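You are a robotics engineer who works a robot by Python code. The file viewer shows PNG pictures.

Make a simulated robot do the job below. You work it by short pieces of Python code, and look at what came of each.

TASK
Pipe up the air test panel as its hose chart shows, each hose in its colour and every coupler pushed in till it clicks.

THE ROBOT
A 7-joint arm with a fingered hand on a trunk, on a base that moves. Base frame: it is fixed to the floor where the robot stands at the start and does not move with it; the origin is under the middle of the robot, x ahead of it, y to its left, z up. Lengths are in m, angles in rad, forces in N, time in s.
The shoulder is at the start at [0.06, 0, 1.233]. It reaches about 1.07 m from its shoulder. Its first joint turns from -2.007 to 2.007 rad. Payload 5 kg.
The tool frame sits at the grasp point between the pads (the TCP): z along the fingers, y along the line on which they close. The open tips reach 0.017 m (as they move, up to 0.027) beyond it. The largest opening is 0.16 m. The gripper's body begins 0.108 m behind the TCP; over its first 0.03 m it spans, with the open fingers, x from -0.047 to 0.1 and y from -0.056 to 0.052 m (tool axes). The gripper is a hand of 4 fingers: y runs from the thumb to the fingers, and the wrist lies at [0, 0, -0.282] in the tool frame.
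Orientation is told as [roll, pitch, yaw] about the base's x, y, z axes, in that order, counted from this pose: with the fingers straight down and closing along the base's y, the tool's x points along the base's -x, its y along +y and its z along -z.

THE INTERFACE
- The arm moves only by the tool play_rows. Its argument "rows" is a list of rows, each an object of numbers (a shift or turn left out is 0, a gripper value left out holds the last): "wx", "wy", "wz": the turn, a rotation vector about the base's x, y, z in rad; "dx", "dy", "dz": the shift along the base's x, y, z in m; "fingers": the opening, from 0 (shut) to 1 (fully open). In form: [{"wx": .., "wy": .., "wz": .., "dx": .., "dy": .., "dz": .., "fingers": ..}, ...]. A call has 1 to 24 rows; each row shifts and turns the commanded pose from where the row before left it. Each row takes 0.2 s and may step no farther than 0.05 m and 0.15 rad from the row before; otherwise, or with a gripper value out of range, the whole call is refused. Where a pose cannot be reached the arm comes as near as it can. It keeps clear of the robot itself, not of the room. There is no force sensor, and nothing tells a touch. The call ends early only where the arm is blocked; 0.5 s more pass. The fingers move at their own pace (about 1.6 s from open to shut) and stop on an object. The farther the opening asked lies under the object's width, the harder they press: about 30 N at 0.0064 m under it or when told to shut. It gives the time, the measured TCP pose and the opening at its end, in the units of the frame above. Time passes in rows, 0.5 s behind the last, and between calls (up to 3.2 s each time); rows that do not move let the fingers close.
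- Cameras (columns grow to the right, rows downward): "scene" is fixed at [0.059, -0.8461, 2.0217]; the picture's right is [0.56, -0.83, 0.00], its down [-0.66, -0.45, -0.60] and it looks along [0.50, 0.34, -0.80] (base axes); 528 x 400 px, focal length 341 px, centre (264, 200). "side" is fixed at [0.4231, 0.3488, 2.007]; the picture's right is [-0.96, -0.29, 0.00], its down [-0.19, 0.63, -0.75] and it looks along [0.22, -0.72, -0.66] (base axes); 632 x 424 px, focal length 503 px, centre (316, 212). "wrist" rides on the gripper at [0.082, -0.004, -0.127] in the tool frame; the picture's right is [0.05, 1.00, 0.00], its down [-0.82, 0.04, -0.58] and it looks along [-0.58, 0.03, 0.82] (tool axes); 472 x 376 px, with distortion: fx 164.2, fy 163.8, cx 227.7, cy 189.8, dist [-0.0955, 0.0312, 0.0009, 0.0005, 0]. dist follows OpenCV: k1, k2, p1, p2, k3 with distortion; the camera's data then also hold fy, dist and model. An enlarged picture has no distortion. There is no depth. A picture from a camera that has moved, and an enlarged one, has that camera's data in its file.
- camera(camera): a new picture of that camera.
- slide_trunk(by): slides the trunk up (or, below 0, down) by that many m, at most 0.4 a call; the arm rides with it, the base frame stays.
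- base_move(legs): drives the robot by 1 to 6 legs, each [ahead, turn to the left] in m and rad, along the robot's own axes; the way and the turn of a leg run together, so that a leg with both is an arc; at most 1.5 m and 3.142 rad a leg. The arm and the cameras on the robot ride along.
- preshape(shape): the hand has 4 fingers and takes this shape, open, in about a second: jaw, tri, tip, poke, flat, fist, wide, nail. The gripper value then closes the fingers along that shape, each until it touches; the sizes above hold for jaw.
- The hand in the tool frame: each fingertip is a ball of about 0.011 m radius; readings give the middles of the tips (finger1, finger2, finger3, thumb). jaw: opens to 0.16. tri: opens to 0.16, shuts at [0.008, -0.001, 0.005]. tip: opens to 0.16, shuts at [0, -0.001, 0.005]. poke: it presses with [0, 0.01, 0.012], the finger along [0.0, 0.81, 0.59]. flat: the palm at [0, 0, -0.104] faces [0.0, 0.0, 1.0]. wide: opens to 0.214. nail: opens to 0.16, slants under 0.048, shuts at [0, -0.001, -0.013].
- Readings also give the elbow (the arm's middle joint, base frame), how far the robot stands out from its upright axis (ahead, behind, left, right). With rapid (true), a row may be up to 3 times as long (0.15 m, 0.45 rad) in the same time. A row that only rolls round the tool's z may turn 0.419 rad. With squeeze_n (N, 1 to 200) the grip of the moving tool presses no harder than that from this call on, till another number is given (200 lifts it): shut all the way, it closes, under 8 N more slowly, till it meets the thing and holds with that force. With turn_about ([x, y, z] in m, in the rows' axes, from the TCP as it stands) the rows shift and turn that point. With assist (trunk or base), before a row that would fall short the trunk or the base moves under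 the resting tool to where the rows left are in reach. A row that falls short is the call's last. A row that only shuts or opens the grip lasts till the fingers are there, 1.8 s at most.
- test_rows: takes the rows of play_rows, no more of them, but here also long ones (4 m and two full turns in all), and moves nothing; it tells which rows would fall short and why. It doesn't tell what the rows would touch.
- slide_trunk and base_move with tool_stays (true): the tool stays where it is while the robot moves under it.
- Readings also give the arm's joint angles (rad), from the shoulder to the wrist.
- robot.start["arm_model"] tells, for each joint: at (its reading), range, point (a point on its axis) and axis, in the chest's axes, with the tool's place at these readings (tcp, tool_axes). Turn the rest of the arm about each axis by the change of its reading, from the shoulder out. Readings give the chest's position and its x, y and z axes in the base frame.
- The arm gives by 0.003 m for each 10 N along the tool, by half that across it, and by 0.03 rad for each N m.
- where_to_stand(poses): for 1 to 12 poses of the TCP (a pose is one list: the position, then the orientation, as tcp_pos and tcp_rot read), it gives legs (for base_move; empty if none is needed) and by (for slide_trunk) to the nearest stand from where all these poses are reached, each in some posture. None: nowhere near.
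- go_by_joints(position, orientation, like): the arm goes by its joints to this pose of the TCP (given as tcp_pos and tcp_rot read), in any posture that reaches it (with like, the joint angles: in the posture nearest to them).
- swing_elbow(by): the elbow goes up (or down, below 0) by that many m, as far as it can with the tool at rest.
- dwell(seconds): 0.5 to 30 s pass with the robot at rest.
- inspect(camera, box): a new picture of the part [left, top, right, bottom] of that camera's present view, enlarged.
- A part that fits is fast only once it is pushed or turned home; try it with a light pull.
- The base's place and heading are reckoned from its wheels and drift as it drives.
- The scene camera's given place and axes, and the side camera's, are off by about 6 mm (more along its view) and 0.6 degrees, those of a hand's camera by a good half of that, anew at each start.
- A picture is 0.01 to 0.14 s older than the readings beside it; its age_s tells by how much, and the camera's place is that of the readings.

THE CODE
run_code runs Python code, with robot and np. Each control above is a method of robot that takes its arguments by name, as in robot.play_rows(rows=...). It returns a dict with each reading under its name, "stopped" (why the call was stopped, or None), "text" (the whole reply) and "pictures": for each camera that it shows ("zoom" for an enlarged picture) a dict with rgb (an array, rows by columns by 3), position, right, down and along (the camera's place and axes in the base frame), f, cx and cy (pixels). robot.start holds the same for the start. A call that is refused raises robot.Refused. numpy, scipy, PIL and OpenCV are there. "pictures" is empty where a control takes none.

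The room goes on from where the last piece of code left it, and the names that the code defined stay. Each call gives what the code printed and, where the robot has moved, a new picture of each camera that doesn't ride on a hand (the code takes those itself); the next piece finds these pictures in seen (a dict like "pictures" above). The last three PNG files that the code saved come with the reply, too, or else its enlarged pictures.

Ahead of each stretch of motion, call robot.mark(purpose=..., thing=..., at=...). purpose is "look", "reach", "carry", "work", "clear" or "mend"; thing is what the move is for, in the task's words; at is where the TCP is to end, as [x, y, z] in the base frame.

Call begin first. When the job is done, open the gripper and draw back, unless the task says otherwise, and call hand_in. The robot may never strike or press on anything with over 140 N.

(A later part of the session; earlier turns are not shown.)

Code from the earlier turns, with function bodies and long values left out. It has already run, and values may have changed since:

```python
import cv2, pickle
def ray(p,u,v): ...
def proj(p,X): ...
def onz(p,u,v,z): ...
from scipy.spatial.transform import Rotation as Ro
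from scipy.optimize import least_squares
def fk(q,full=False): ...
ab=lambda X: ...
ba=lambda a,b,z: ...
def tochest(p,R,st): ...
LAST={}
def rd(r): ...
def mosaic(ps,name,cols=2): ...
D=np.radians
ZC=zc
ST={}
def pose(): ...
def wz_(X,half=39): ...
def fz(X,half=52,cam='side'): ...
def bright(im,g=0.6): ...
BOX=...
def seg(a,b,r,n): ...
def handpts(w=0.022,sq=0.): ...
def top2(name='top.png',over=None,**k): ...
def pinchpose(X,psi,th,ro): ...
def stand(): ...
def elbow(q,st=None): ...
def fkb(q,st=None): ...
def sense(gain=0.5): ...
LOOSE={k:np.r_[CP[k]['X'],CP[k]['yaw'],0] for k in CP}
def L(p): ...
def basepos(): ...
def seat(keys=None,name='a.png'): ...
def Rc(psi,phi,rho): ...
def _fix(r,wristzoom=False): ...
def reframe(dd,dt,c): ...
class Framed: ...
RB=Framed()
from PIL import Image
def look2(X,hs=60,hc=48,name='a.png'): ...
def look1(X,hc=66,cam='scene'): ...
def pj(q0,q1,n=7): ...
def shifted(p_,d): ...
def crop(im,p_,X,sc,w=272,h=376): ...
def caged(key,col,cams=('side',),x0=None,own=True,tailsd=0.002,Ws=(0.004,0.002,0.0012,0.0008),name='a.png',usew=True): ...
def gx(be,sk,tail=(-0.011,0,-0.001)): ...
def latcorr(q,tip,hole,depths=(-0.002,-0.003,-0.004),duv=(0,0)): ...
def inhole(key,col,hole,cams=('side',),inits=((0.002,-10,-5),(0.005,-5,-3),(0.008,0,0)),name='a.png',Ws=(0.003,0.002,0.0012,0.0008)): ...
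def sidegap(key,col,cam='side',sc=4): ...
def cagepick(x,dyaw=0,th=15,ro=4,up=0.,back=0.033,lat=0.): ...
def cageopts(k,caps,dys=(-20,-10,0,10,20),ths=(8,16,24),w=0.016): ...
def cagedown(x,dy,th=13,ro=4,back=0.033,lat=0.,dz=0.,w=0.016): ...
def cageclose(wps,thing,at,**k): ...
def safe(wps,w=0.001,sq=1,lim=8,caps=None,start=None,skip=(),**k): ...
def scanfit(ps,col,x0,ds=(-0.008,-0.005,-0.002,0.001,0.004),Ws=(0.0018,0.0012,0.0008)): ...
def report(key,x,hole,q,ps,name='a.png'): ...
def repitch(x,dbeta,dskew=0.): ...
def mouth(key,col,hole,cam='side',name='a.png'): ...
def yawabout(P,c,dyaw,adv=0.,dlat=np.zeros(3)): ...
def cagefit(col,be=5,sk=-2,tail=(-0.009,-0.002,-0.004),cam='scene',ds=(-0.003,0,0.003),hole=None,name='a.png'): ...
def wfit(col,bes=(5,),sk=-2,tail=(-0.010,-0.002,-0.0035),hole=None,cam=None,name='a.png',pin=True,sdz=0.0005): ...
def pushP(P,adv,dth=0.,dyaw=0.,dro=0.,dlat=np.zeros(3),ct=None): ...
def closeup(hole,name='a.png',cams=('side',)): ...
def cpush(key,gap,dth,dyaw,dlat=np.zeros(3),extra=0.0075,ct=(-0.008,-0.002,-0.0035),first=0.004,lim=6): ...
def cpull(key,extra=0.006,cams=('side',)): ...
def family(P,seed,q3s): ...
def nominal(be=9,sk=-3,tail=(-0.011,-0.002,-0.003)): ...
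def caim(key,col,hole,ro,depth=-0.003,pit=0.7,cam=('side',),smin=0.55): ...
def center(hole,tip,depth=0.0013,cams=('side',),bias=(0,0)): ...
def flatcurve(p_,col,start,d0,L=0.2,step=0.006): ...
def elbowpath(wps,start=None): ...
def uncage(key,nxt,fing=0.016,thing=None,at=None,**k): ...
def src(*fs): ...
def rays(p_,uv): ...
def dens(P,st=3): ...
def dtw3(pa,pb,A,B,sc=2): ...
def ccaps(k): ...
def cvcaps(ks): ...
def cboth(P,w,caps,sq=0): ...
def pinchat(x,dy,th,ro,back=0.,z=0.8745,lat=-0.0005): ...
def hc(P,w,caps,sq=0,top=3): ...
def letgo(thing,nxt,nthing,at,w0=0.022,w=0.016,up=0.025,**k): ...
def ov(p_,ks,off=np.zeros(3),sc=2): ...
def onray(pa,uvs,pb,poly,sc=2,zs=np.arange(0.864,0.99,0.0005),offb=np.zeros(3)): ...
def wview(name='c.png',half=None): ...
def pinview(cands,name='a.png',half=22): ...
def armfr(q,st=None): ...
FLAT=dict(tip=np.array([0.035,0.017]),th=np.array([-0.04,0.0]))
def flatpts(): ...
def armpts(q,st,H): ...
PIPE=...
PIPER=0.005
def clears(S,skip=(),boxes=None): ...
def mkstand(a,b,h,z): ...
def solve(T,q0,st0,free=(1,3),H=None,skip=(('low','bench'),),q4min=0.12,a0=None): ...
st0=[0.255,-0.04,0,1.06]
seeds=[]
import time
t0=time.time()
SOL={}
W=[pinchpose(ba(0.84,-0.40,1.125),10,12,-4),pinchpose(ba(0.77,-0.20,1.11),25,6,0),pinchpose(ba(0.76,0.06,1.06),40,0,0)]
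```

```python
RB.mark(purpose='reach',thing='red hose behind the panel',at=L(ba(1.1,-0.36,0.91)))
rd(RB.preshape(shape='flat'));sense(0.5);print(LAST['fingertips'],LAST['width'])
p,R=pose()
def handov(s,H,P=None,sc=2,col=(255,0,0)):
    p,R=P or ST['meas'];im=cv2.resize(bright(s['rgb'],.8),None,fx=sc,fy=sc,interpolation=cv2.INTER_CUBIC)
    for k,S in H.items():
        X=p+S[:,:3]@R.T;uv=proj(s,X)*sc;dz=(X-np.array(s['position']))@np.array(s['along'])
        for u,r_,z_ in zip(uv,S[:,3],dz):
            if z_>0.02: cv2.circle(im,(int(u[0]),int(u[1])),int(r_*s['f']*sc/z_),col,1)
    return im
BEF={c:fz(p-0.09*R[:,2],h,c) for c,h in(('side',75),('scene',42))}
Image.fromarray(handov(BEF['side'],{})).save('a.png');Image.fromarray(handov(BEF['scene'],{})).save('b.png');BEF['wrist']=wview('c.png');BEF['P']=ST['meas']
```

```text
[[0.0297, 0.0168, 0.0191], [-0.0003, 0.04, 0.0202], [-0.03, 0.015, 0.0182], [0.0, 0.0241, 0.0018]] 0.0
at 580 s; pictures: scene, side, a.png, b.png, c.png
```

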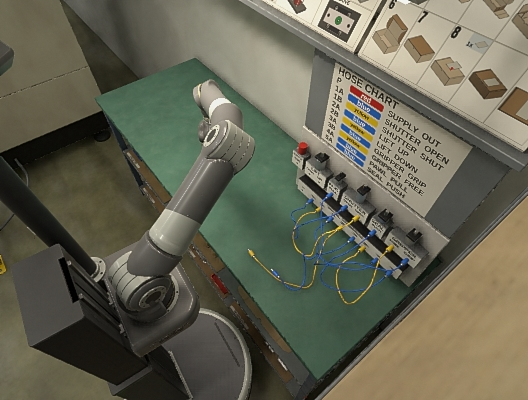

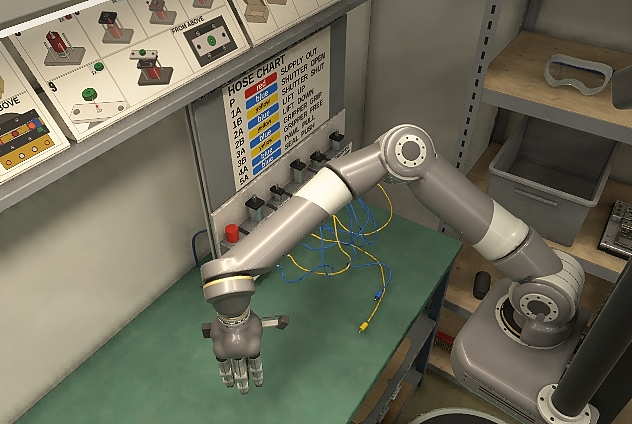

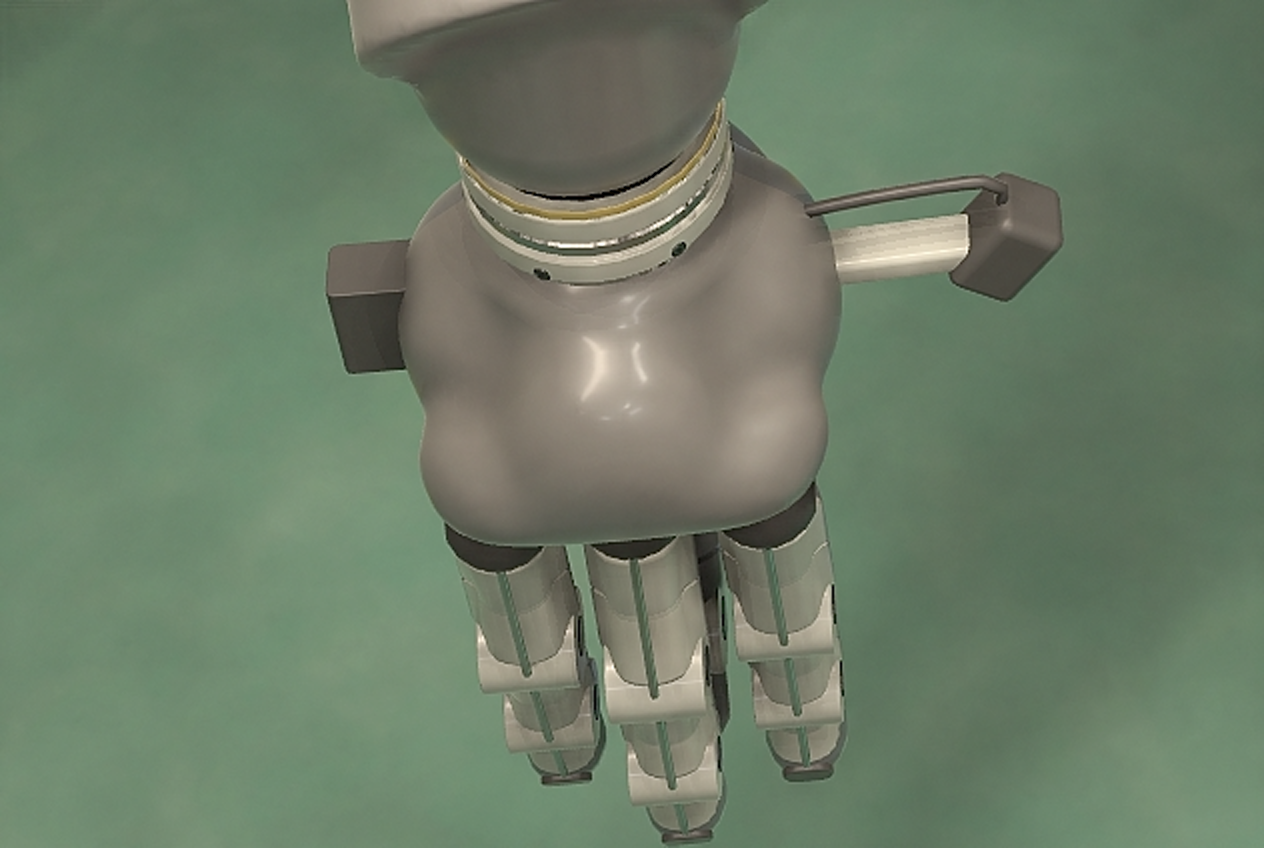

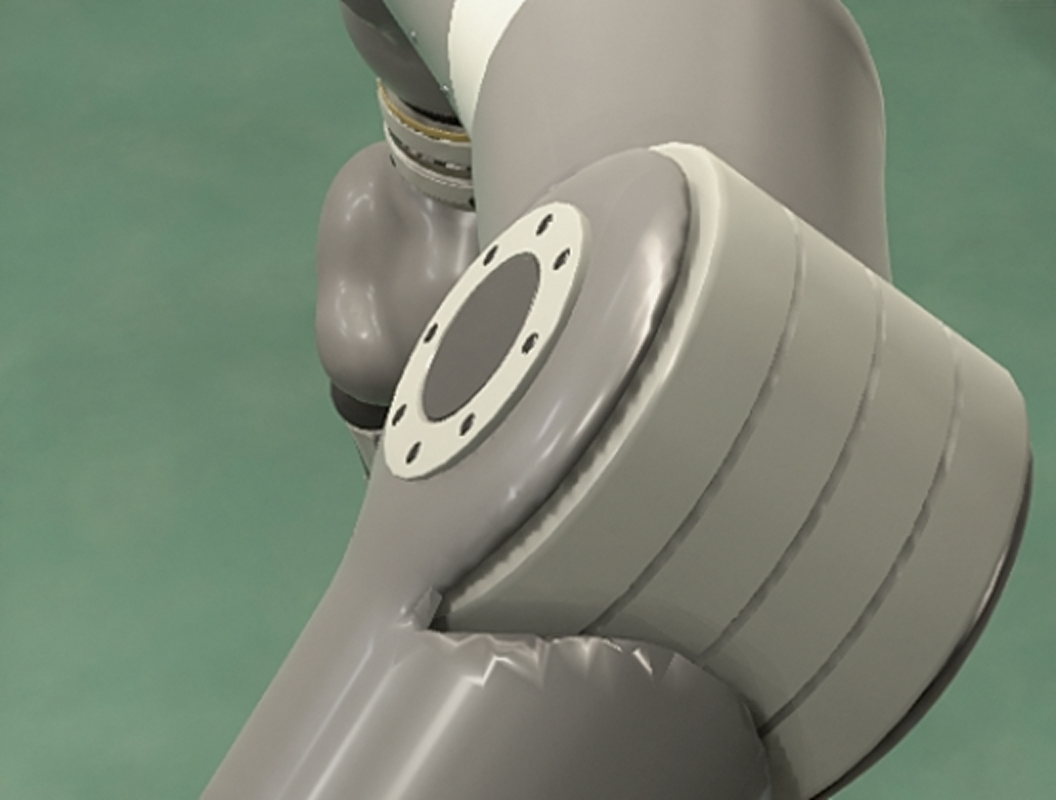

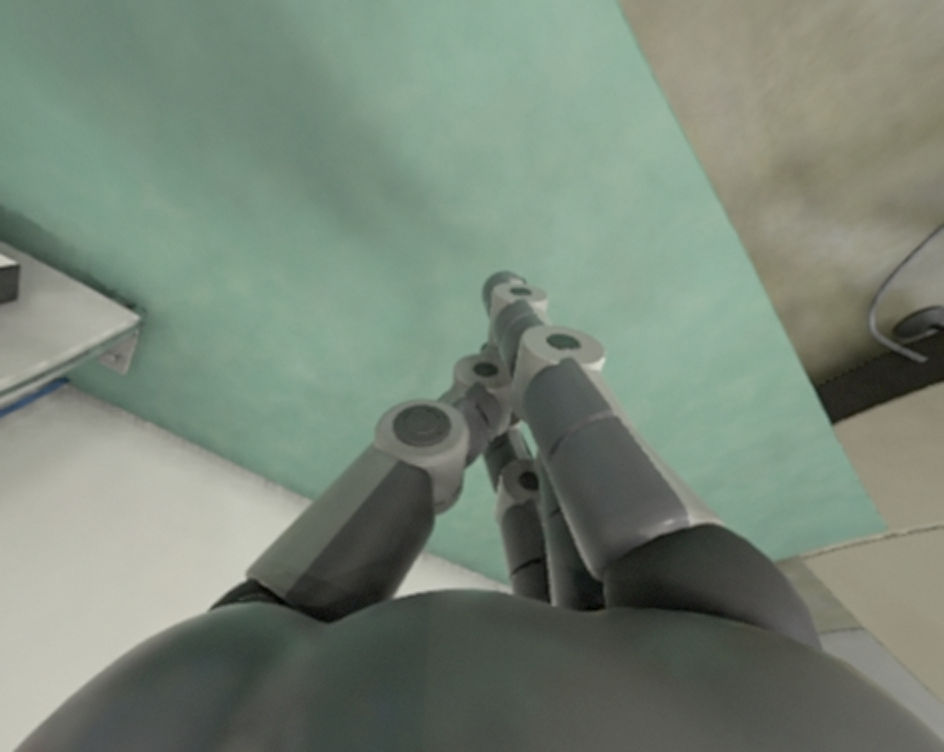

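```python
FLAT['tip']=np.array([0.015,0.018])
def flatpts():
    P={}
    for nm,xx,Js in(('low',-0.03,[(0.03,-0.105),(0.027,-0.047),(0.022,-0.008),(0.015,0.018)]),('mid',0.,[(0.03,-0.105),(0.04,-0.047),(0.043,-0.008),(0.04,0.02)]),('up',0.03,[(0.03,-0.105),(0.028,-0.047),(0.023,-0.008),(0.017,0.019)])):
        J=[np.r_[xx,j] for j in Js];P[nm]=np.array(seg(J[0],J[1],0.0125,5)+seg(J[1],J[2],0.0115,4)+seg(J[2],J[3],0.011,4))
    J=[np.array(j) for j in([0,-0.04,-0.105],[0,-0.013,-0.051],[0,0.007,-0.02],[0,0.024,0.002])]
    P['thumb']=np.array(seg(J[0],J[1],0.0145,5)+seg(J[1],J[2],0.013,4)+seg(J[2],J[3],0.012,4))
    H=handpts();P['palm']=H['palm'];P['cam']=H['cam'];P['flange']=np.array(seg([0,0,-0.175],[0,0,-0.215],0.033,3)+[np.r_[0,0,-0.245,0.037]]);return P
H=flatpts()
Image.fromarray(handov(BEF['side'],H)).save('a.png')
w2=wz_(ST['meas'][0]+ST['meas'][1]@np.array([0,0,-0.02]),130)
Image.fromarray(handov(w2,{k:H[k] for k in('low','mid','up','thumb')})).save('b.png')
```

```text
at 580 s; pictures: a.png, b.png
```

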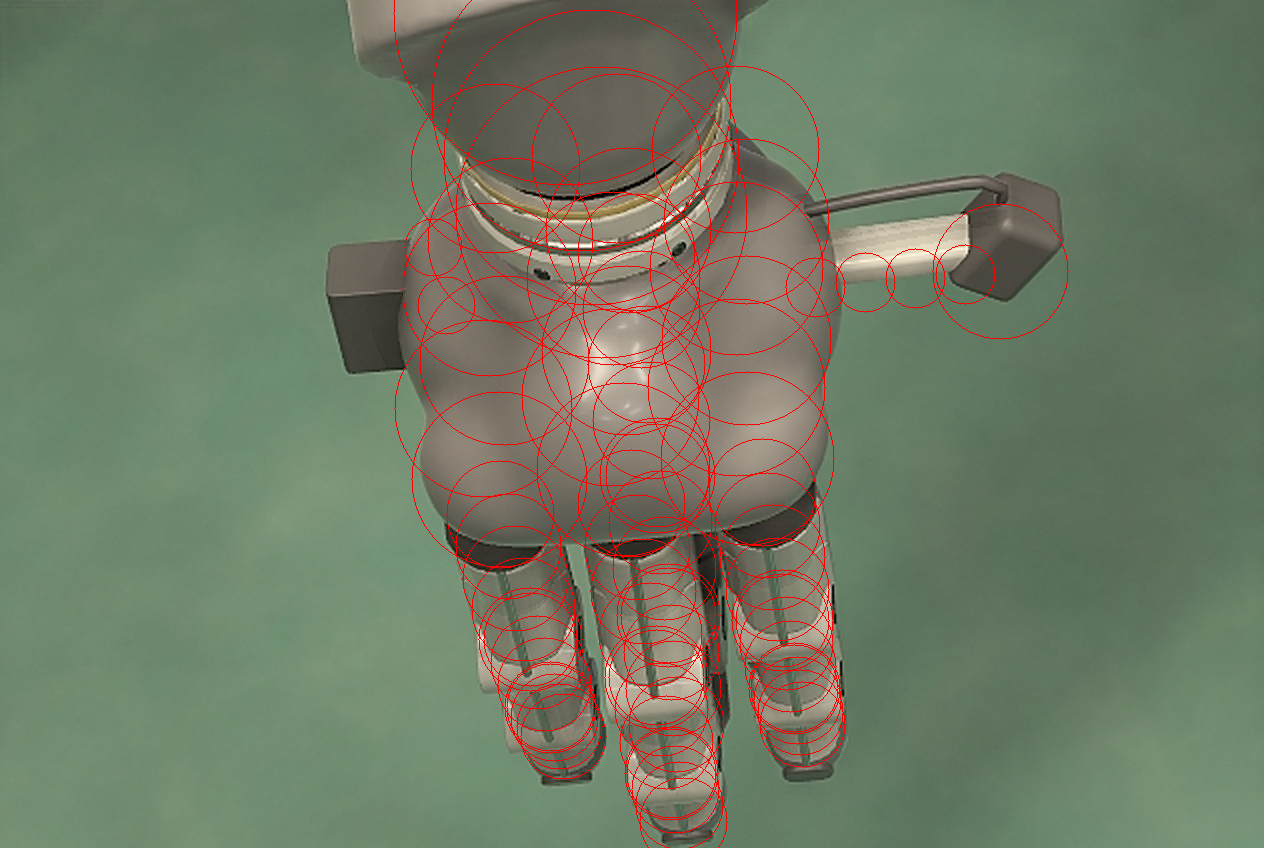

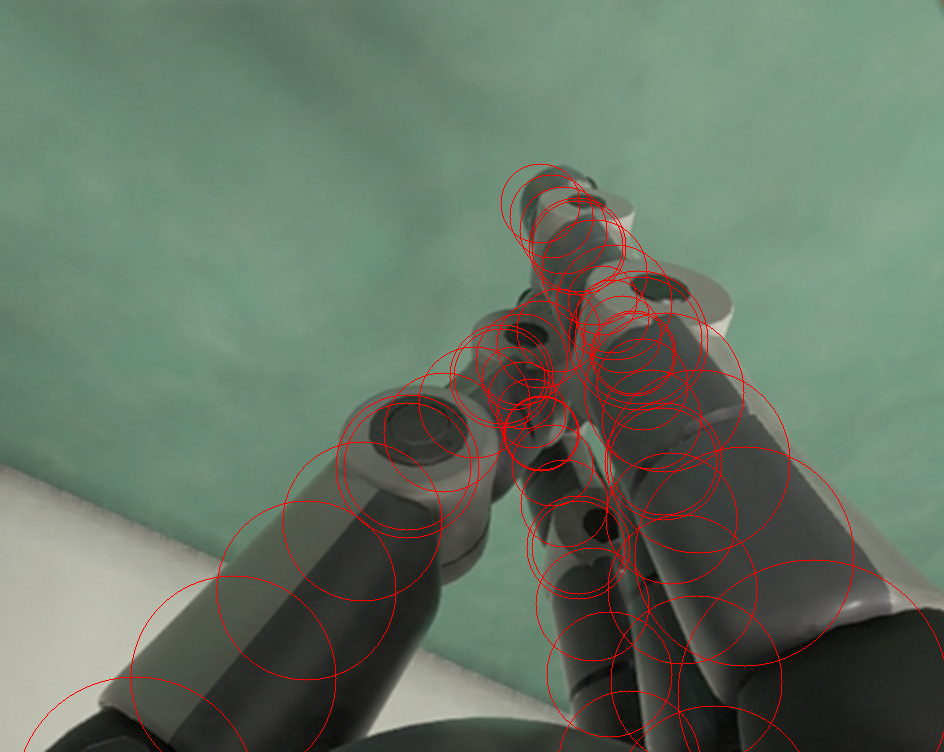

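```python
_fp=flatpts
def flatpts():
    P=_fp();P['block']=np.array([[xx,yy,zz,0.005] for xx in(-0.064,) for yy in(-0.017,-0.007) for zz in(-0.112,-0.125,-0.138)]);P['cam']=np.r_[P['cam'],[[0.088,-0.004,-0.145,0.014]]];return P
SK=(('low','bench'),('low','foot'),('low','bolt'))
for i in(0,2):
    y,s=SOL[i]
    for T in[(1.088,-0.372,0.018),(1.088,-0.3975,0.015)]: print(i,T,end=' ');solve(ba(T[0],T[1],ZC+T[2]),y[:7],s,q4min=0.4)
st=[0.255,-0.06,0,1.0]
for i in(0,2):
  q=SOL[i][0][:7]
  for T in[(1.088,-0.3975,0.015),(1.10,-0.35,0.015),(1.11,-0.31,0.015),(1.125,-0.27,0.015),(1.14,-0.22,0.015),(1.145,-0.18,0.015),(1.14,-0.13,0.015),(1.10,-0.06,0.015)]:
    print(T,end=' ');y,_=solve(ba(T[0],T[1],ZC+T[2]),q,st,free=(),q4min=0.4,skip=SK);q=y[:7]
```

```text
0 (1.088, -0.372, 0.018) clr 15.3 err 0.0 q [-0.19  1.51 -1.26  0.4  -0.56  1.6   2.62] st [ 0.255 -0.086  0.     0.986] psi,phi,rho [ 2. 13. -3.] wrist [ 1.095 -0.087  0.986] elbow [ 0.7  -0.05  1.  ] [(15, 'flange', 'post'), (15, 'block', 'bench'), (15, 'palm', 'pipe'), (16, 'palm', 'post')]
0 (1.088, -0.3975, 0.015) clr 9.0 err 0.0 q [-0.18  1.58 -1.63  0.4  -0.29  1.63  2.92] st [ 0.255 -0.09   0.     0.957] psi,phi,rho [-0.  8. 18.] wrist [ 1.095 -0.105  0.958] elbow [ 0.7  -0.06  0.96] [(9, 'block', 'bench'), (9, 'flange', 'post'), (9, 'fore', 'plate'), (9, 'fore', 'post')]
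2 (1.088, -0.372, 0.018) clr 15.3 err 0.0 q [-0.05  1.38 -0.25  0.4   2.57 -1.74  0.65] st [ 0.255 -0.087  0.     0.986] psi,phi,rho [ 2. 13. -3.] wrist [ 1.095 -0.087  0.986] elbow [ 0.7  -0.08  1.02] [(15, 'palm', 'pipe'), (15, 'flange', 'post'), (15, 'block', 'bench'), (16, 'fore', 'plate')]
2 (1.088, -0.3975, 0.015) clr 8.2 err 0.0 q [-0.07  1.41 -0.63  0.4   2.78 -1.71  1.15] st [ 0.255 -0.067  0.     0.946] psi,phi,rho [-1.  5. 27.] wrist [ 1.094 -0.102  0.945] elbow [ 0.7  -0.06  0.98] [(8, 'flange', 'post'), (8, 'fore', 'plate'), (8, 'palm', 'bench'), (8, 'block', 'bench')]
(1.088, -0.3975, 0.015) clr 7.9 err 0.0 q [-0.14  1.57 -1.37  0.4  -0.49  1.53  2.85] st [ 0.255 -0.06   0.     1.   ] psi,phi,rho [ 1. 10.  7.] wrist [ 1.093 -0.107  0.966] elbow [ 0.7  -0.05  0.99] [(8, 'fore', 'post'), (8, 'flange', 'post'), (8, 'block', 'bench'), (9, 'fore', 'plate')]
(1.1, -0.35, 0.015) clr 11.8 err 0.0 q [-0.2   1.52 -1.55  0.47 -0.07  1.55  2.92] st [ 0.255 -0.06   0.     1.   ] psi,phi,rho [ 3. 23. 22.] wrist [ 1.091 -0.086  1.032] elbow [ 0.7  -0.02  1.02] [(12, 'palm', 'pipe'), (12, 'palm', 'post'), (12, 'flange', 'post'), (17, 'palm', 'plate')]
(1.11, -0.31, 0.015) clr -2.8 err 0.0 q [-0.28  1.5  -1.75  0.66  0.42  1.52  2.91] st [ 0.255 -0.06   0.     1.   ] psi,phi,rho [ 8. 38. 39.] wrist [ 1.072 -0.096  1.095] elbow [0.7  0.01 1.03] [(-3, 'palm', 'pipe'), (-3, 'palm', 'post'), (-3, 'flange', 'post'), (4, 'housing', 'post')]
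(1.125, -0.27, 0.015) clr -10.1 err 0.0 q [-0.33  1.56 -1.96  0.78  0.79  1.55  2.8 ] st [ 0.255 -0.06   0.     1.   ] psi,phi,rho [17. 44. 48.] wrist [ 1.056 -0.088  1.116] elbow [0.69 0.03 1.02] [(-10, 'palm', 'post'), (-10, 'palm', 'pipe'), (-8, 'flange', 'post'), (4, 'palm', 'plate')]
(1.14, -0.22, 0.015) clr -5.5 err 0.0 q [-0.4   1.4  -1.64  0.84  0.77  1.33  2.1 ] st [ 0.255 -0.06   0.     1.   ] psi,phi,rho [36. 50. 21.] wrist [ 1.046 -0.084  1.138] elbow [0.68 0.05 1.07] [(-6, 'palm', 'post'), (-6, 'palm', 'pipe'), (-6, 'cam', 'pipe'), (1, 'flange', 'post')]
(1.145, -0.18, 0.015) clr -3.5 err 0.0 q [-0.36  1.35 -1.59  0.79  0.83  1.45  2.24] st [ 0.255 -0.06   0.     1.   ] psi,phi,rho [45. 59. 42.] wrist [ 1.047 -0.096  1.158] elbow [0.68 0.04 1.09] [(-3, 'palm', 'post'), (-3, 'housing', 'post'), (-3, 'cam', 'pipe'), (-3, 'palm', 'pipe')]
(1.14, -0.13, 0.015) clr -5.3 err 0.0 q [-0.29  1.32 -1.55  0.65  0.83  1.65  2.24] st [ 0.255 -0.06   0.     1.   ] psi,phi,rho [57. 68. 55.] wrist [ 1.059 -0.097  1.174] elbow [0.69 0.01 1.09] [(-5, 'mid', 'bolt'), (-5, 'cam', 'pipe'), (-5, 'housing', 'post'), (1, 'palm', 'post')]
(1.1, -0.06, 0.015) clr 30.0 err 0.0 q [-0.53  1.43 -1.7   0.59  0.46  1.71  1.82] st [ 0.255 -0.06   0.     1.   ] psi,phi,rho [ 23.  50. -18.] wrist [1.054 0.11  1.13 ] elbow [0.67 0.1  1.06] [(33, 'mid', 'bench'), (40, 'cam', 'wall'), (43, 'thumb', 'bench'), (44, 'palm', 'wall')]
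(1.088, -0.3975, 0.015) clr 7.0 err 0.0 q [-0.06  1.47 -0.63  0.4   2.78 -1.65  1.01] st [ 0.255 -0.06   0.     1.   ] psi,phi,rho [ 0.  7. 18.] wrist [ 1.093 -0.104  0.953] elbow [ 0.7  -0.06  1.01] [(7, 'fore', 'plate'), (7, 'block', 'bench'), (7, 'flange', 'post'), (8, 'fore', 'post')]
(1.1, -0.35, 0.015) clr 11.8 err 0.0 q [-0.04  1.31 -0.32  0.47  2.74 -1.63  0.98] st [ 0.255 -0.06   0.     1.   ] psi,phi,rho [ 3. 23. 22.] wrist [ 1.091 -0.086  1.032] elbow [ 0.7  -0.06  1.07] [(12, 'flange', 'post'), (12, 'palm', 'pipe'), (12, 'palm', 'post'), (17, 'palm', 'plate')]
(1.11, -0.31, 0.015) clr -3.0 err 0.0 q [-0.01  1.18 -0.13  0.57  2.76 -1.61  1.27] st [ 0.255 -0.06   0.     1.   ] psi,phi,rho [ 5. 35. 42.] wrist [ 1.081 -0.084  1.083] elbow [ 0.69 -0.06  1.11] [(-3, 'palm', 'pipe'), (-3, 'palm', 'post'), (4, 'cam', 'plate'), (5, 'flange', 'post')]
(1.125, -0.27, 0.015) clr 16.4 err 0.0 q [-0.14  1.39 -0.21  0.4   2.52 -1.69  0.74] st [ 0.255 -0.06   0.     1.   ] psi,phi,rho [10. 14.  3.] wrist [1.092 0.011 0.989] elbow [ 0.7  -0.02  1.03] [(16, 'palm', 'post'), (16, 'thumb', 'pipe'), (16, 'block', 'bolt'), (16, 'block', 'foot')]
(1.14, -0.22, 0.015) clr 27.0 err 0.0 q [-0.21  1.29 -0.23  0.57  2.51 -1.59  0.93] st [ 0.255 -0.06   0.     1.   ] psi,phi,rho [14. 16. 13.] wrist [1.078 0.051 1.001] elbow [0.69 0.01 1.07] [(27, 'palm', 'post'), (27, 'block', 'bench'), (27, 'palm', 'wall'), (27, 'thumb', 'wall')]
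(1.145, -0.18, 0.015) clr 28.0 err 0.0 q [-0.19  1.14 -0.13  0.7   2.58 -1.44  0.74] st [ 0.255 -0.06   0.     1.   ] psi,phi,rho [21. 30. 13.] wrist [1.064 0.05  1.063] elbow [0.68 0.   1.13] [(28, 'low', 'pipe'), (28, 'thumb', 'wall'), (28, 'up', 'pipe'), (29, 'mid', 'bolt')]
(1.14, -0.13, 0.015) clr 30.0 err 0.0 q [-0.29  1.18 -0.14  0.71  2.45 -1.5   0.5 ] st [ 0.255 -0.06   0.     1.   ] psi,phi,rho [24. 22. -9.] wrist [1.051 0.123 1.023] elbow [0.67 0.04 1.11] [(30, 'block', 'bench'), (30, 'mid', 'bolt'), (32, 'palm', 'wall'), (33, 'up', 'wall')]
(1.1, -0.06, 0.015) clr 30.0 err 0.0 q [-0.37  1.13 -0.07  0.81  2.49 -1.6   0.29] st [ 0.255 -0.06   0.     1.   ] psi,phi,rho [ 24.  24. -28.] wrist [1.019 0.193 1.027] elbow [0.66 0.07 1.13] [(30, 'block', 'bench'), (41, 'palm', 'bench'), (45, 'thumb', 'bench'), (45, 'mid', 'bench')]
at 580 s; pictures: none, as the robot has not moved
```

```python
def simlegs(legs,st):
    a,b,h=st[0],st[1],D(st[2]);out=[]
    for s,t in legs:
        for i in range(20):
            h+=t/40;a+=s/20*np.cos(h);b+=s/20*np.sin(h);h+=t/40;out.append((a,b,np.degrees(h)))
    return np.array(out)
r1,d,r3=0.0367,0.2416,0.045
legs=[[-r1*1.568,1.568],[d,0.0],[r3*1.4835,-1.4835]]
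O=simlegs(legs,basepos());print(np.round(O[[19,39,59]],4))
print('front gap',np.round((0.566-O[:,0]-np.hypot(0.302*np.cos(np.radians(O[:,2])),0.345*np.sin(np.radians(O[:,2])))).min(),3))
RB.mark(purpose='reach',thing='red hose behind the panel (drive to the panel\'s left end)',at=L(pose()[0]))
r=rd(RB.base_move(legs=[[float(a),float(b)] for a,b in legs],tool_stays=True));print(r['text'][:600]);print(basepos())
sense(1);print(ab(pose()[0]),LAST['joint angles'])
AFT={c:fz(BEF['P'][0]-0.09*BEF['P'][1][:,2],h,c) for c,h in(('side',75),('scene',42))}
Image.fromarray(handov(AFT['side'],H)).save('a.png');Image.fromarray(handov(AFT['scene'],H)).save('b.png');AFT['wrist']=wview('c.png')
```

```text
[[ 0.189  -0.3567 85.0102]
 [ 0.21   -0.116  85.0102]
 [ 0.2548 -0.0749  0.0119]]
front gap 0.009
time: 610.2
tcp_pos: [0.7613, -0.1493, 1.0452]
tcp_rot: [-0.004, 0.001, 0.423]
width: 0.0
shape: flat
fingertips: [[0.0302, 0.0037, 0.0159], [-0.0003, 0.04, 0.0202], [-0.0302, 0.0116, 0.0166], [-0.0004, 0.0235, 0.0032]]
joint angles: [0.618, 0.665, 1.182, 2.051, -1.079, 1.127, -1.595]
elbow: [0.4865, -0.3473, 1.5245]
trunk travel left (down, up): [-0.842, 0.148]
robot x, y, heading: [0.2399, -0.1569, -0.273]
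stands out: [0.564, 0.302, 0.345, 0.345]
chest position: [0.2403, -0.1586, 1.2328]
chest axes: [[0.9627, -0.2705, -0.0002], [0.2705, 0.9627, -0.0002], [0.0002, 0.0001, 1.0]]
[ 0.2672 -0.0798  1.3011]
[0.7634 0.0788 1.0455] [0.618, 0.665, 1.182, 2.051, -1.079, 1.127, -1.595]
at 610 s; pictures: scene, side, a.png, b.png, c.png
```

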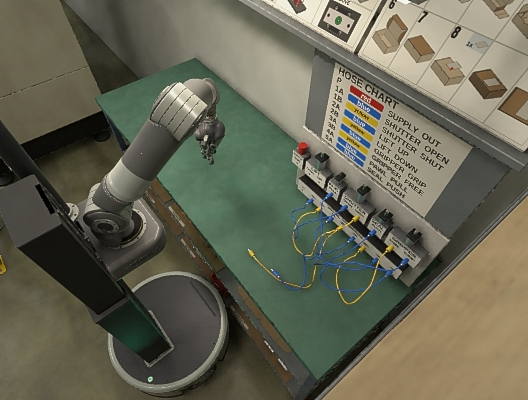

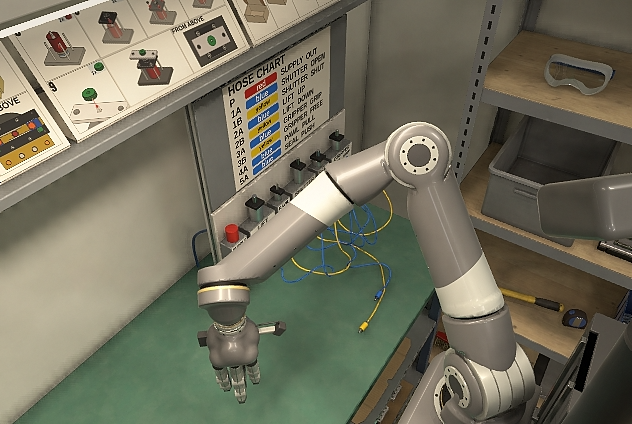

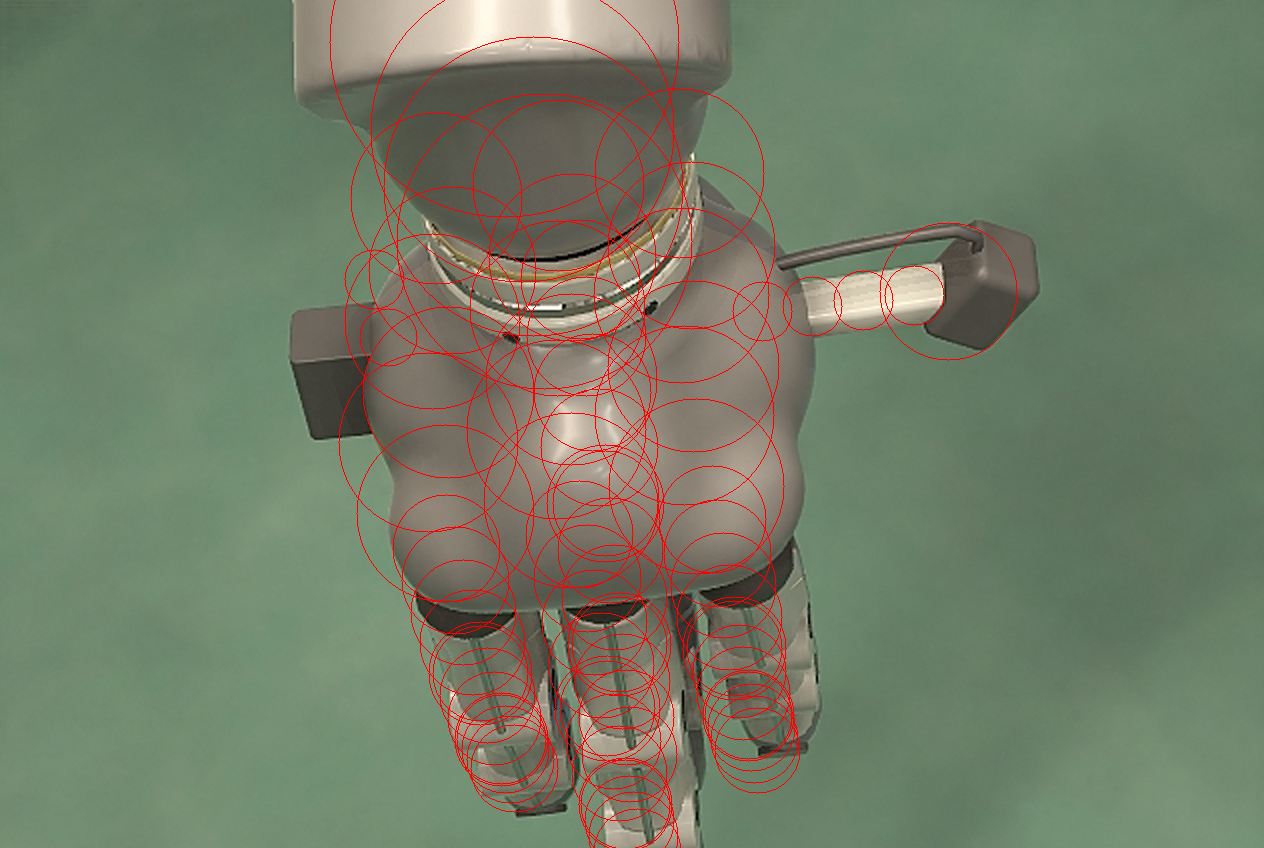

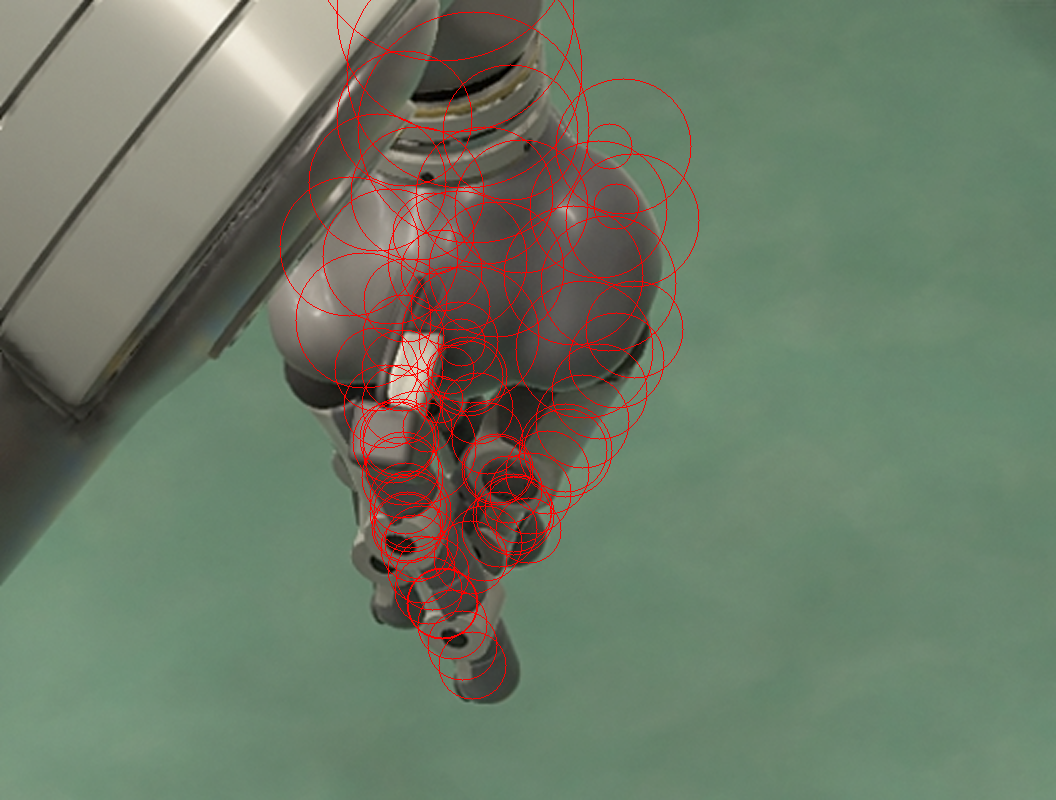

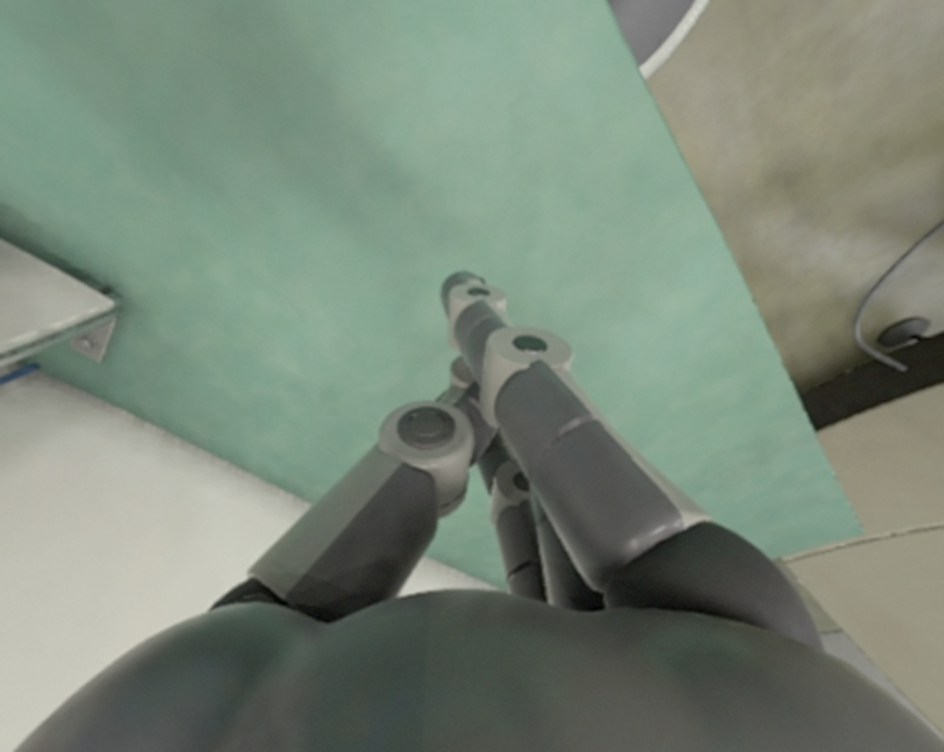

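```python
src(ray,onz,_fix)
def und(p_,uv):
    uv=np.asarray(uv,float)
    if 'dist' in p_ and p_['dist'] is not None:
        K=np.array([[p_['f'],0,p_['cx']],[0,p_.get('fy',p_['f']),p_['cy']],[0,0,1]]);n=cv2.undistortPoints(uv[:,None,:],K,np.array(p_['dist'],float))[:,0]
    else: n=(uv-[p_['cx'],p_['cy']])/p_['f']
    d=np.array(p_['along'])+n[:,:1]*np.array(p_['right'])+n[:,1:]*np.array(p_['down']);return d/np.linalg.norm(d,axis=1)[:,None]
def onplane(p_,uv,z):
    d=und(p_,uv);o=np.array(p_['position']);return o+((np.asarray(z)-o[2])/d[:,2])[:,None]*d
zs=np.array([1.186,1.185,1.224,1.224])
A=onplane(BEF['side'],np.array([(328,292),(1062,240),(541,273),(679,248)])/2,zs);B=onplane(AFT['side'],np.array([(291,360),(1038,290),(511,337),(653,308)])/2,zs)
pb_,Rb_=BEF['P'];pm_,Rm_=ST['meas'];Bp=pm_+((A-pb_)@Rb_)@Rm_.T
print('real - reckoned',np.round(1000*np.array([ab(v) for v in B-Bp]),1))
fb=np.array([(141,316),(118,357),(127,374),(887,530),(620,0),(830,418)])/2;fa=np.array([(116,301),(87,345),(101,362),(864,535),(609,0),(815,432)])/2;zs=np.array([0.88,0.876,0.867,0.8635,0.8635,0.8635])
A=onplane(BEF['wrist'],fb,zs);B=onplane(AFT['wrist'],fa,zs);print(np.round([ab(v) for v in A],3));print(np.round(1000*np.array([ab(v) for v in A-B]),1))
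```

```text
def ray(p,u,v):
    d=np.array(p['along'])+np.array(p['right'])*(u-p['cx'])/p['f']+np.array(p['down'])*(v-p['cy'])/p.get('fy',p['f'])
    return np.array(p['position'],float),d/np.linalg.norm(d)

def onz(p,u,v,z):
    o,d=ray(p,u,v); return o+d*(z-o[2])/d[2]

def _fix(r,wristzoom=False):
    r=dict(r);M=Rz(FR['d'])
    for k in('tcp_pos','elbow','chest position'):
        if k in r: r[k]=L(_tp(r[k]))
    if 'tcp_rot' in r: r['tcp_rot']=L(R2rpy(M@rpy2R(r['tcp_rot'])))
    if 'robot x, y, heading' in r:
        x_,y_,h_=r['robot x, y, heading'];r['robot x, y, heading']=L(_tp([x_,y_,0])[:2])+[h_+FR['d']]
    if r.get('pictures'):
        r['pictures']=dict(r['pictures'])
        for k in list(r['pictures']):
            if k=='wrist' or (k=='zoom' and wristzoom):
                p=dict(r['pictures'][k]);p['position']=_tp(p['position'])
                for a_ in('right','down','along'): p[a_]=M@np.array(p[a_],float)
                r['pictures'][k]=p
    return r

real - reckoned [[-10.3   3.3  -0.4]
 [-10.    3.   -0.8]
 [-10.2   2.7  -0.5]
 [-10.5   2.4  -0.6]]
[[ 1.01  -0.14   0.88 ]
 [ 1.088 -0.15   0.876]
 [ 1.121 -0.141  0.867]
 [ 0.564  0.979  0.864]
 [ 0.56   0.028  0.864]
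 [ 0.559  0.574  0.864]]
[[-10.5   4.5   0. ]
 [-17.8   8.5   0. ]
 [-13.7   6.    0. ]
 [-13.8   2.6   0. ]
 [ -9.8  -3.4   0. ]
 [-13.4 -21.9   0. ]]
at 610 s; pictures: none, as the robot has not moved
```

```python
reframe(0.002,ba(-0.0103,0.0029,0),pose()[0]*[1,1,0]);sense(0);print(basepos(),ab(pose()[0]),np.round(1000*ab(ST['dev'][0]),1))
BP=basepos();H=flatpts()
def tippose(a,b,z,psi,phi,rho):
    R=Rc(psi,phi,rho);return ba(a,b,z)-R@np.r_[-0.03,FLAT['tip']],R
def stz(z): s=stand();return (s[0],s[1],s[2],z)
def iksw(P,q,q3,st):
    p,R=tochest(*P,st);s=least_squares(lambda y:np.r_[fk(y)[0]-p,0.3*Ro.from_matrix(fk(y)[1]@R.T).as_rotvec(),0.1*(y[2]-q3)],q);return s.x,np.abs(s.fun[:6]).max()
def show_clr(q,st,n=3,skip=SK): return [(round(1000*c[0]),c[1],c[2]) for c in sorted(clears(armpts(q,st,H)[0],skip))[:n]]
Pd=tippose(1.088,-0.372,ZC+0.018,2,13,0)
for zs_ in(0.985,1.05):
  q=np.array([-0.05,1.38,-0.25,0.4,2.57,-1.74,0.65])
  for q3 in(-0.6,-0.3,0,0.4,0.8,1.2):
    q,e=iksw(Pd,q,q3,stz(zs_));print(zs_,np.round(q,2),round(e,4),np.round(elbow(q,stz(zs_)),2),show_clr(q,stz(zs_),4))
q0=np.array(LAST['joint angles'])
for E0 in(tippose(1.10,-0.04,0.95,22,20,0),tippose(1.0,0.0,0.98,35,35,0)):
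    q1,e=iksw(E0,np.array([-0.3,1.4,-0.1,0.8,2.45,-1.5,0.5]),-0.1,stand());print(np.round(q1,2),e,show_clr(q1,stand()))
    for t in np.linspace(0,1,9):
        q=q0+(q1-q0)*t;p,R=fkb(q);print('  ',np.round(ab(p),3),'tilt',round(np.degrees(np.arccos(-R[2,2]))),show_clr(q,stand(),1,()))
```

```text
[ 0.2573 -0.0779  1.4156] [0.7531 0.0817 1.0455] [-0. -0.  0.]
0.985 [-0.1   1.37 -0.6   0.49  2.84 -1.61  0.64] 0.0 [ 0.7  -0.05  1.03] [(13, 'flange', 'post'), (15, 'palm', 'post'), (16, 'block', 'bench'), (17, 'palm', 'pipe')]
0.985 [-0.04  1.33 -0.3   0.49  2.58 -1.69  0.71] 0.0 [ 0.7  -0.07  1.04] [(13, 'flange', 'post'), (15, 'palm', 'post'), (16, 'block', 'bench'), (17, 'palm', 'pipe')]
0.985 [ 0.04  1.32 -0.    0.49  2.33 -1.77  0.78] 0.0 [ 0.7  -0.08  1.04] [(13, 'fore', 'plate'), (13, 'flange', 'post'), (15, 'palm', 'post'), (16, 'block', 'bench')]
0.985 [ 0.13  1.34  0.4   0.49  2.01 -1.9   0.84] 0.0 [ 0.7  -0.1   1.04] [(6, 'fore', 'plate'), (12, 'fore', 'post'), (13, 'flange', 'post'), (15, 'palm', 'post')]
0.985 [ 0.21  1.4   0.8   0.49  1.7  -2.03  0.87] 0.0 [ 0.7  -0.12  1.03] [(-2, 'fore', 'plate'), (6, 'fore', 'post'), (13, 'flange', 'post'), (15, 'palm', 'post')]
0.985 [ 0.27  1.48  1.2   0.49  1.35 -2.14  0.87] 0.0 [ 0.7  -0.13  1.01] [(-6, 'fore', 'plate'), (2, 'fore', 'post'), (13, 'flange', 'post'), (15, 'palm', 'post')]
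1.05 [-0.09  1.47 -0.6   0.44  2.85 -1.61  0.7 ] 0.0 [ 0.71 -0.06  1.06] [(13, 'flange', 'post'), (15, 'palm', 'post'), (16, 'block', 'bench'), (17, 'palm', 'pipe')]
1.05 [-0.03  1.44 -0.3   0.44  2.58 -1.68  0.77] 0.0 [ 0.71 -0.07  1.06] [(13, 'flange', 'post'), (15, 'palm', 'post'), (16, 'block', 'bench'), (17, 'palm', 'pipe')]
1.05 [ 0.04  1.43  0.    0.44  2.32 -1.76  0.83] 0.0 [ 0.71 -0.08  1.06] [(13, 'fore', 'plate'), (13, 'flange', 'post'), (15, 'palm', 'post'), (16, 'block', 'bench')]
1.05 [ 0.12  1.45  0.4   0.44  1.98 -1.87  0.88] 0.0 [ 0.71 -0.1   1.06] [(6, 'fore', 'plate'), (13, 'fore', 'post'), (13, 'flange', 'post'), (15, 'fore', 'supply')]
1.05 [ 0.2   1.5   0.8   0.44  1.65 -1.99  0.91] 0.0 [ 0.7  -0.11  1.05] [(0, 'fore', 'plate'), (7, 'fore', 'post'), (11, 'fore', 'supply'), (13, 'flange', 'post')]
1.05 [ 0.24  1.57  1.2   0.44  1.29 -2.08  0.9 ] 0.0 [ 0.7  -0.12  1.03] [(-4, 'fore', 'plate'), (4, 'fore', 'post'), (13, 'flange', 'post'), (14, 'fore', 'supply')]
[-0.4   1.48 -0.1   0.58  2.49 -1.67  0.96] 1.544253203089596e-08 [(74, 'thumb', 'wall'), (76, 'palm', 'wall'), (80, 'mid', 'post')]
   [0.752 0.085 1.045] tilt 0 [(151, 'mid', 'bench')]
   [0.824 0.192 1.043] tilt 23 [(155, 'up', 'bench')]
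   [0.944 0.248 1.051] tilt 41 [(170, 'low', 'bench')]
   [1.079 0.234 1.046] tilt 52 [(71, 'mid', 'wall')]
   [1.186 0.16  1.025] tilt 58 [(-37, 'mid', 'wall')]
   [1.236 0.064 1.004] tilt 62 [(-80, 'up', 'wall')]
   [ 1.227 -0.015  0.991] tilt 65 [(-63, 'up', 'wall')]
   [ 1.178 -0.048  0.987] tilt 68 [(1, 'up', 'wall')]
   [ 1.111 -0.028  0.984] tilt 70 [(74, 'thumb', 'wall')]
[-0.49  0.92 -0.1   1.48  2.31 -1.16  0.97] 9.325873406851315e-15 [(98, 'up', 'plate'), (101, 'mid', 'plate'), (105, 'up', 'post')]
   [0.752 0.085 1.045] tilt 0 [(151, 'mid', 'bench')]
   [0.76  0.177 1.03 ] tilt 17 [(142, 'up', 'bench')]
   [0.807 0.247 1.026] tilt 31 [(139, 'low', 'bench')]
   [0.885 0.279 1.021] tilt 39 [(130, 'low', 'bench')]
   [0.971 0.263 1.009] tilt 43 [(113, 'low', 'bench')]
   [1.038 0.206 0.996] tilt 45 [(96, 'low', 'bench')]
   [1.069 0.129 0.991] tilt 48 [(84, 'up', 'wall')]
   [1.058 0.055 0.998] tilt 51 [(91, 'low', 'bench')]
   [1.014 0.007 1.015] tilt 55 [(98, 'up', 'plate')]
at 610 s; pictures: none, as the robot has not moved
```

```python
from PIL import Image
s1=RB.camera(camera='scene')['pictures']['scene'];s2=RB.camera(camera='side')['pictures']['side']
Image.fromarray(cv2.resize(s1['rgb'],None,fx=2,fy=2,interpolation=cv2.INTER_CUBIC)).save('a.png')
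Image.fromarray(cv2.resize(s2['rgb'],None,fx=2,fy=2,interpolation=cv2.INTER_CUBIC)).save('b.png')
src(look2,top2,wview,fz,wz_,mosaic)
print(BOX);print(np.round([ab(p) for p in PIPE],3),PIPER);print(SK)
print({k:np.round(ab(v[:3]),3) for k,v in LOOSE.items()})
```

```text
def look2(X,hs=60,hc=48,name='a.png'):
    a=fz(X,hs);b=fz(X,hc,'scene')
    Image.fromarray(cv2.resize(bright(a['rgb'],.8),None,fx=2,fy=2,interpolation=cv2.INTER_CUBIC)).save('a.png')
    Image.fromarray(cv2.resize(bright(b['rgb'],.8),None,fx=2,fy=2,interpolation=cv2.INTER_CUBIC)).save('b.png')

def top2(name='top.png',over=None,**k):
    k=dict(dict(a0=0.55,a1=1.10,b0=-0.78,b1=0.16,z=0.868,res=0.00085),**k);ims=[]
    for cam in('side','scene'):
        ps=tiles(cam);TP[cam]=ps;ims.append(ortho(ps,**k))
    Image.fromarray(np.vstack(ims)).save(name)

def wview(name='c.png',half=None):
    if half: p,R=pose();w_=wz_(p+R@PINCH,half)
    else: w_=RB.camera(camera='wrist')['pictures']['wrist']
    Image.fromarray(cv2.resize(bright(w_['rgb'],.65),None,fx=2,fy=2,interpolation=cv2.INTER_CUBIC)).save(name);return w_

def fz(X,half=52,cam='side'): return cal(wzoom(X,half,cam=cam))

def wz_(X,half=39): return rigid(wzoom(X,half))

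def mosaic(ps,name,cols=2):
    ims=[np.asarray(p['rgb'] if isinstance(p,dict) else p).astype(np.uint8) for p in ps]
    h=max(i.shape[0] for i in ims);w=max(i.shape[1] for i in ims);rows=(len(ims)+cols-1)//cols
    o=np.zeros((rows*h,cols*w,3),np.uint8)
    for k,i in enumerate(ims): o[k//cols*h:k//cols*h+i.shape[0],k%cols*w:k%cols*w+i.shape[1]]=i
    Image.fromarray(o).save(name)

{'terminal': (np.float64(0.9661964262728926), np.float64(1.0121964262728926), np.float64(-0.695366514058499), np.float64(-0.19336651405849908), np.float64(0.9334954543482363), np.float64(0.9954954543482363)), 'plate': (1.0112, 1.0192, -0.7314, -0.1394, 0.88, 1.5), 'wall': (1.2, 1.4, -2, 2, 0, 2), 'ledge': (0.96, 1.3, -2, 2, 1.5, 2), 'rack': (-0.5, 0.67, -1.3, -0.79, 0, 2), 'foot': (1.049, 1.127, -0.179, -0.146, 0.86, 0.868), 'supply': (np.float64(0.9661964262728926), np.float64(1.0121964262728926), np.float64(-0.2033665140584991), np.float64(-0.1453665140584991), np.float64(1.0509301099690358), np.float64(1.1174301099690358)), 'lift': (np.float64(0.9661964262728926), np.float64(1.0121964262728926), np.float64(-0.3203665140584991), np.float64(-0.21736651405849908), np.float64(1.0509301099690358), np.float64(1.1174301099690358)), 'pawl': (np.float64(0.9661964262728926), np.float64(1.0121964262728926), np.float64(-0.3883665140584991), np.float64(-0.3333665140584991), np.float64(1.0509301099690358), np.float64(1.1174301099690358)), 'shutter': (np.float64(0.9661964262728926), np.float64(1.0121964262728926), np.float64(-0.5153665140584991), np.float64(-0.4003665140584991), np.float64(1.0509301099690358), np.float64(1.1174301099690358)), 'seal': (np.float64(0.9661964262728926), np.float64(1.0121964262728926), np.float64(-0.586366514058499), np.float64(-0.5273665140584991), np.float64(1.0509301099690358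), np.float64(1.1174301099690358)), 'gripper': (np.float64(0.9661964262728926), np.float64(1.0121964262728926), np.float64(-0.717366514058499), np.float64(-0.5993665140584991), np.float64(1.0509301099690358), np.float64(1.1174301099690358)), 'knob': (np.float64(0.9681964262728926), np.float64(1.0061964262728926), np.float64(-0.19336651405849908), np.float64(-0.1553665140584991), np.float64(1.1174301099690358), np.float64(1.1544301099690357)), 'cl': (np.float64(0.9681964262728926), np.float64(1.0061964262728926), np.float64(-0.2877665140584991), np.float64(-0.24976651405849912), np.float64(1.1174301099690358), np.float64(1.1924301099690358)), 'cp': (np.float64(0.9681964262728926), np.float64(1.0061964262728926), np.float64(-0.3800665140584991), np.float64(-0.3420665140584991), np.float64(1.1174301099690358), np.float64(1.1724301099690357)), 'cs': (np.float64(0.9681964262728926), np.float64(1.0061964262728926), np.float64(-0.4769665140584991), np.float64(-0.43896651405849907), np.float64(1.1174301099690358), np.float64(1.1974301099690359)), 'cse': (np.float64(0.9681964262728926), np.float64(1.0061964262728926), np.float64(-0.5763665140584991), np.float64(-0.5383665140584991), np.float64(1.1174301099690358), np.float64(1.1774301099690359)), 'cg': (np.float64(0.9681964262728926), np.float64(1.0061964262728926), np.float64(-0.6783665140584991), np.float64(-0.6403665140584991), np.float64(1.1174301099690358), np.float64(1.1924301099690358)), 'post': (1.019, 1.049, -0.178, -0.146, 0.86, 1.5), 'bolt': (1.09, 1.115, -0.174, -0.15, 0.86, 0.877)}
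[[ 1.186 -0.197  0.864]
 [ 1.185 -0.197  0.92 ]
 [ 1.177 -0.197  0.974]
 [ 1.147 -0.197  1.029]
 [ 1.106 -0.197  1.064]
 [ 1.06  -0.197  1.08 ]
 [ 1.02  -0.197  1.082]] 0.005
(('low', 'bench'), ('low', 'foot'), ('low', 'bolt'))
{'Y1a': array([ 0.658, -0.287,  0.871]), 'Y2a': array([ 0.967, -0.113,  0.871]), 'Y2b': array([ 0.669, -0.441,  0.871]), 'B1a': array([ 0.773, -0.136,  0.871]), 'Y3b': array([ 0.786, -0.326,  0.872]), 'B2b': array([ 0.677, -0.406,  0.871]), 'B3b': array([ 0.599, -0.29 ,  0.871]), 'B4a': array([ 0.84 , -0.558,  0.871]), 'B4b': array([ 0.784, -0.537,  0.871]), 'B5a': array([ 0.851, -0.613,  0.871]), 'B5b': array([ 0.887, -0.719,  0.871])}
at 610 s; pictures: a.png, b.png
```

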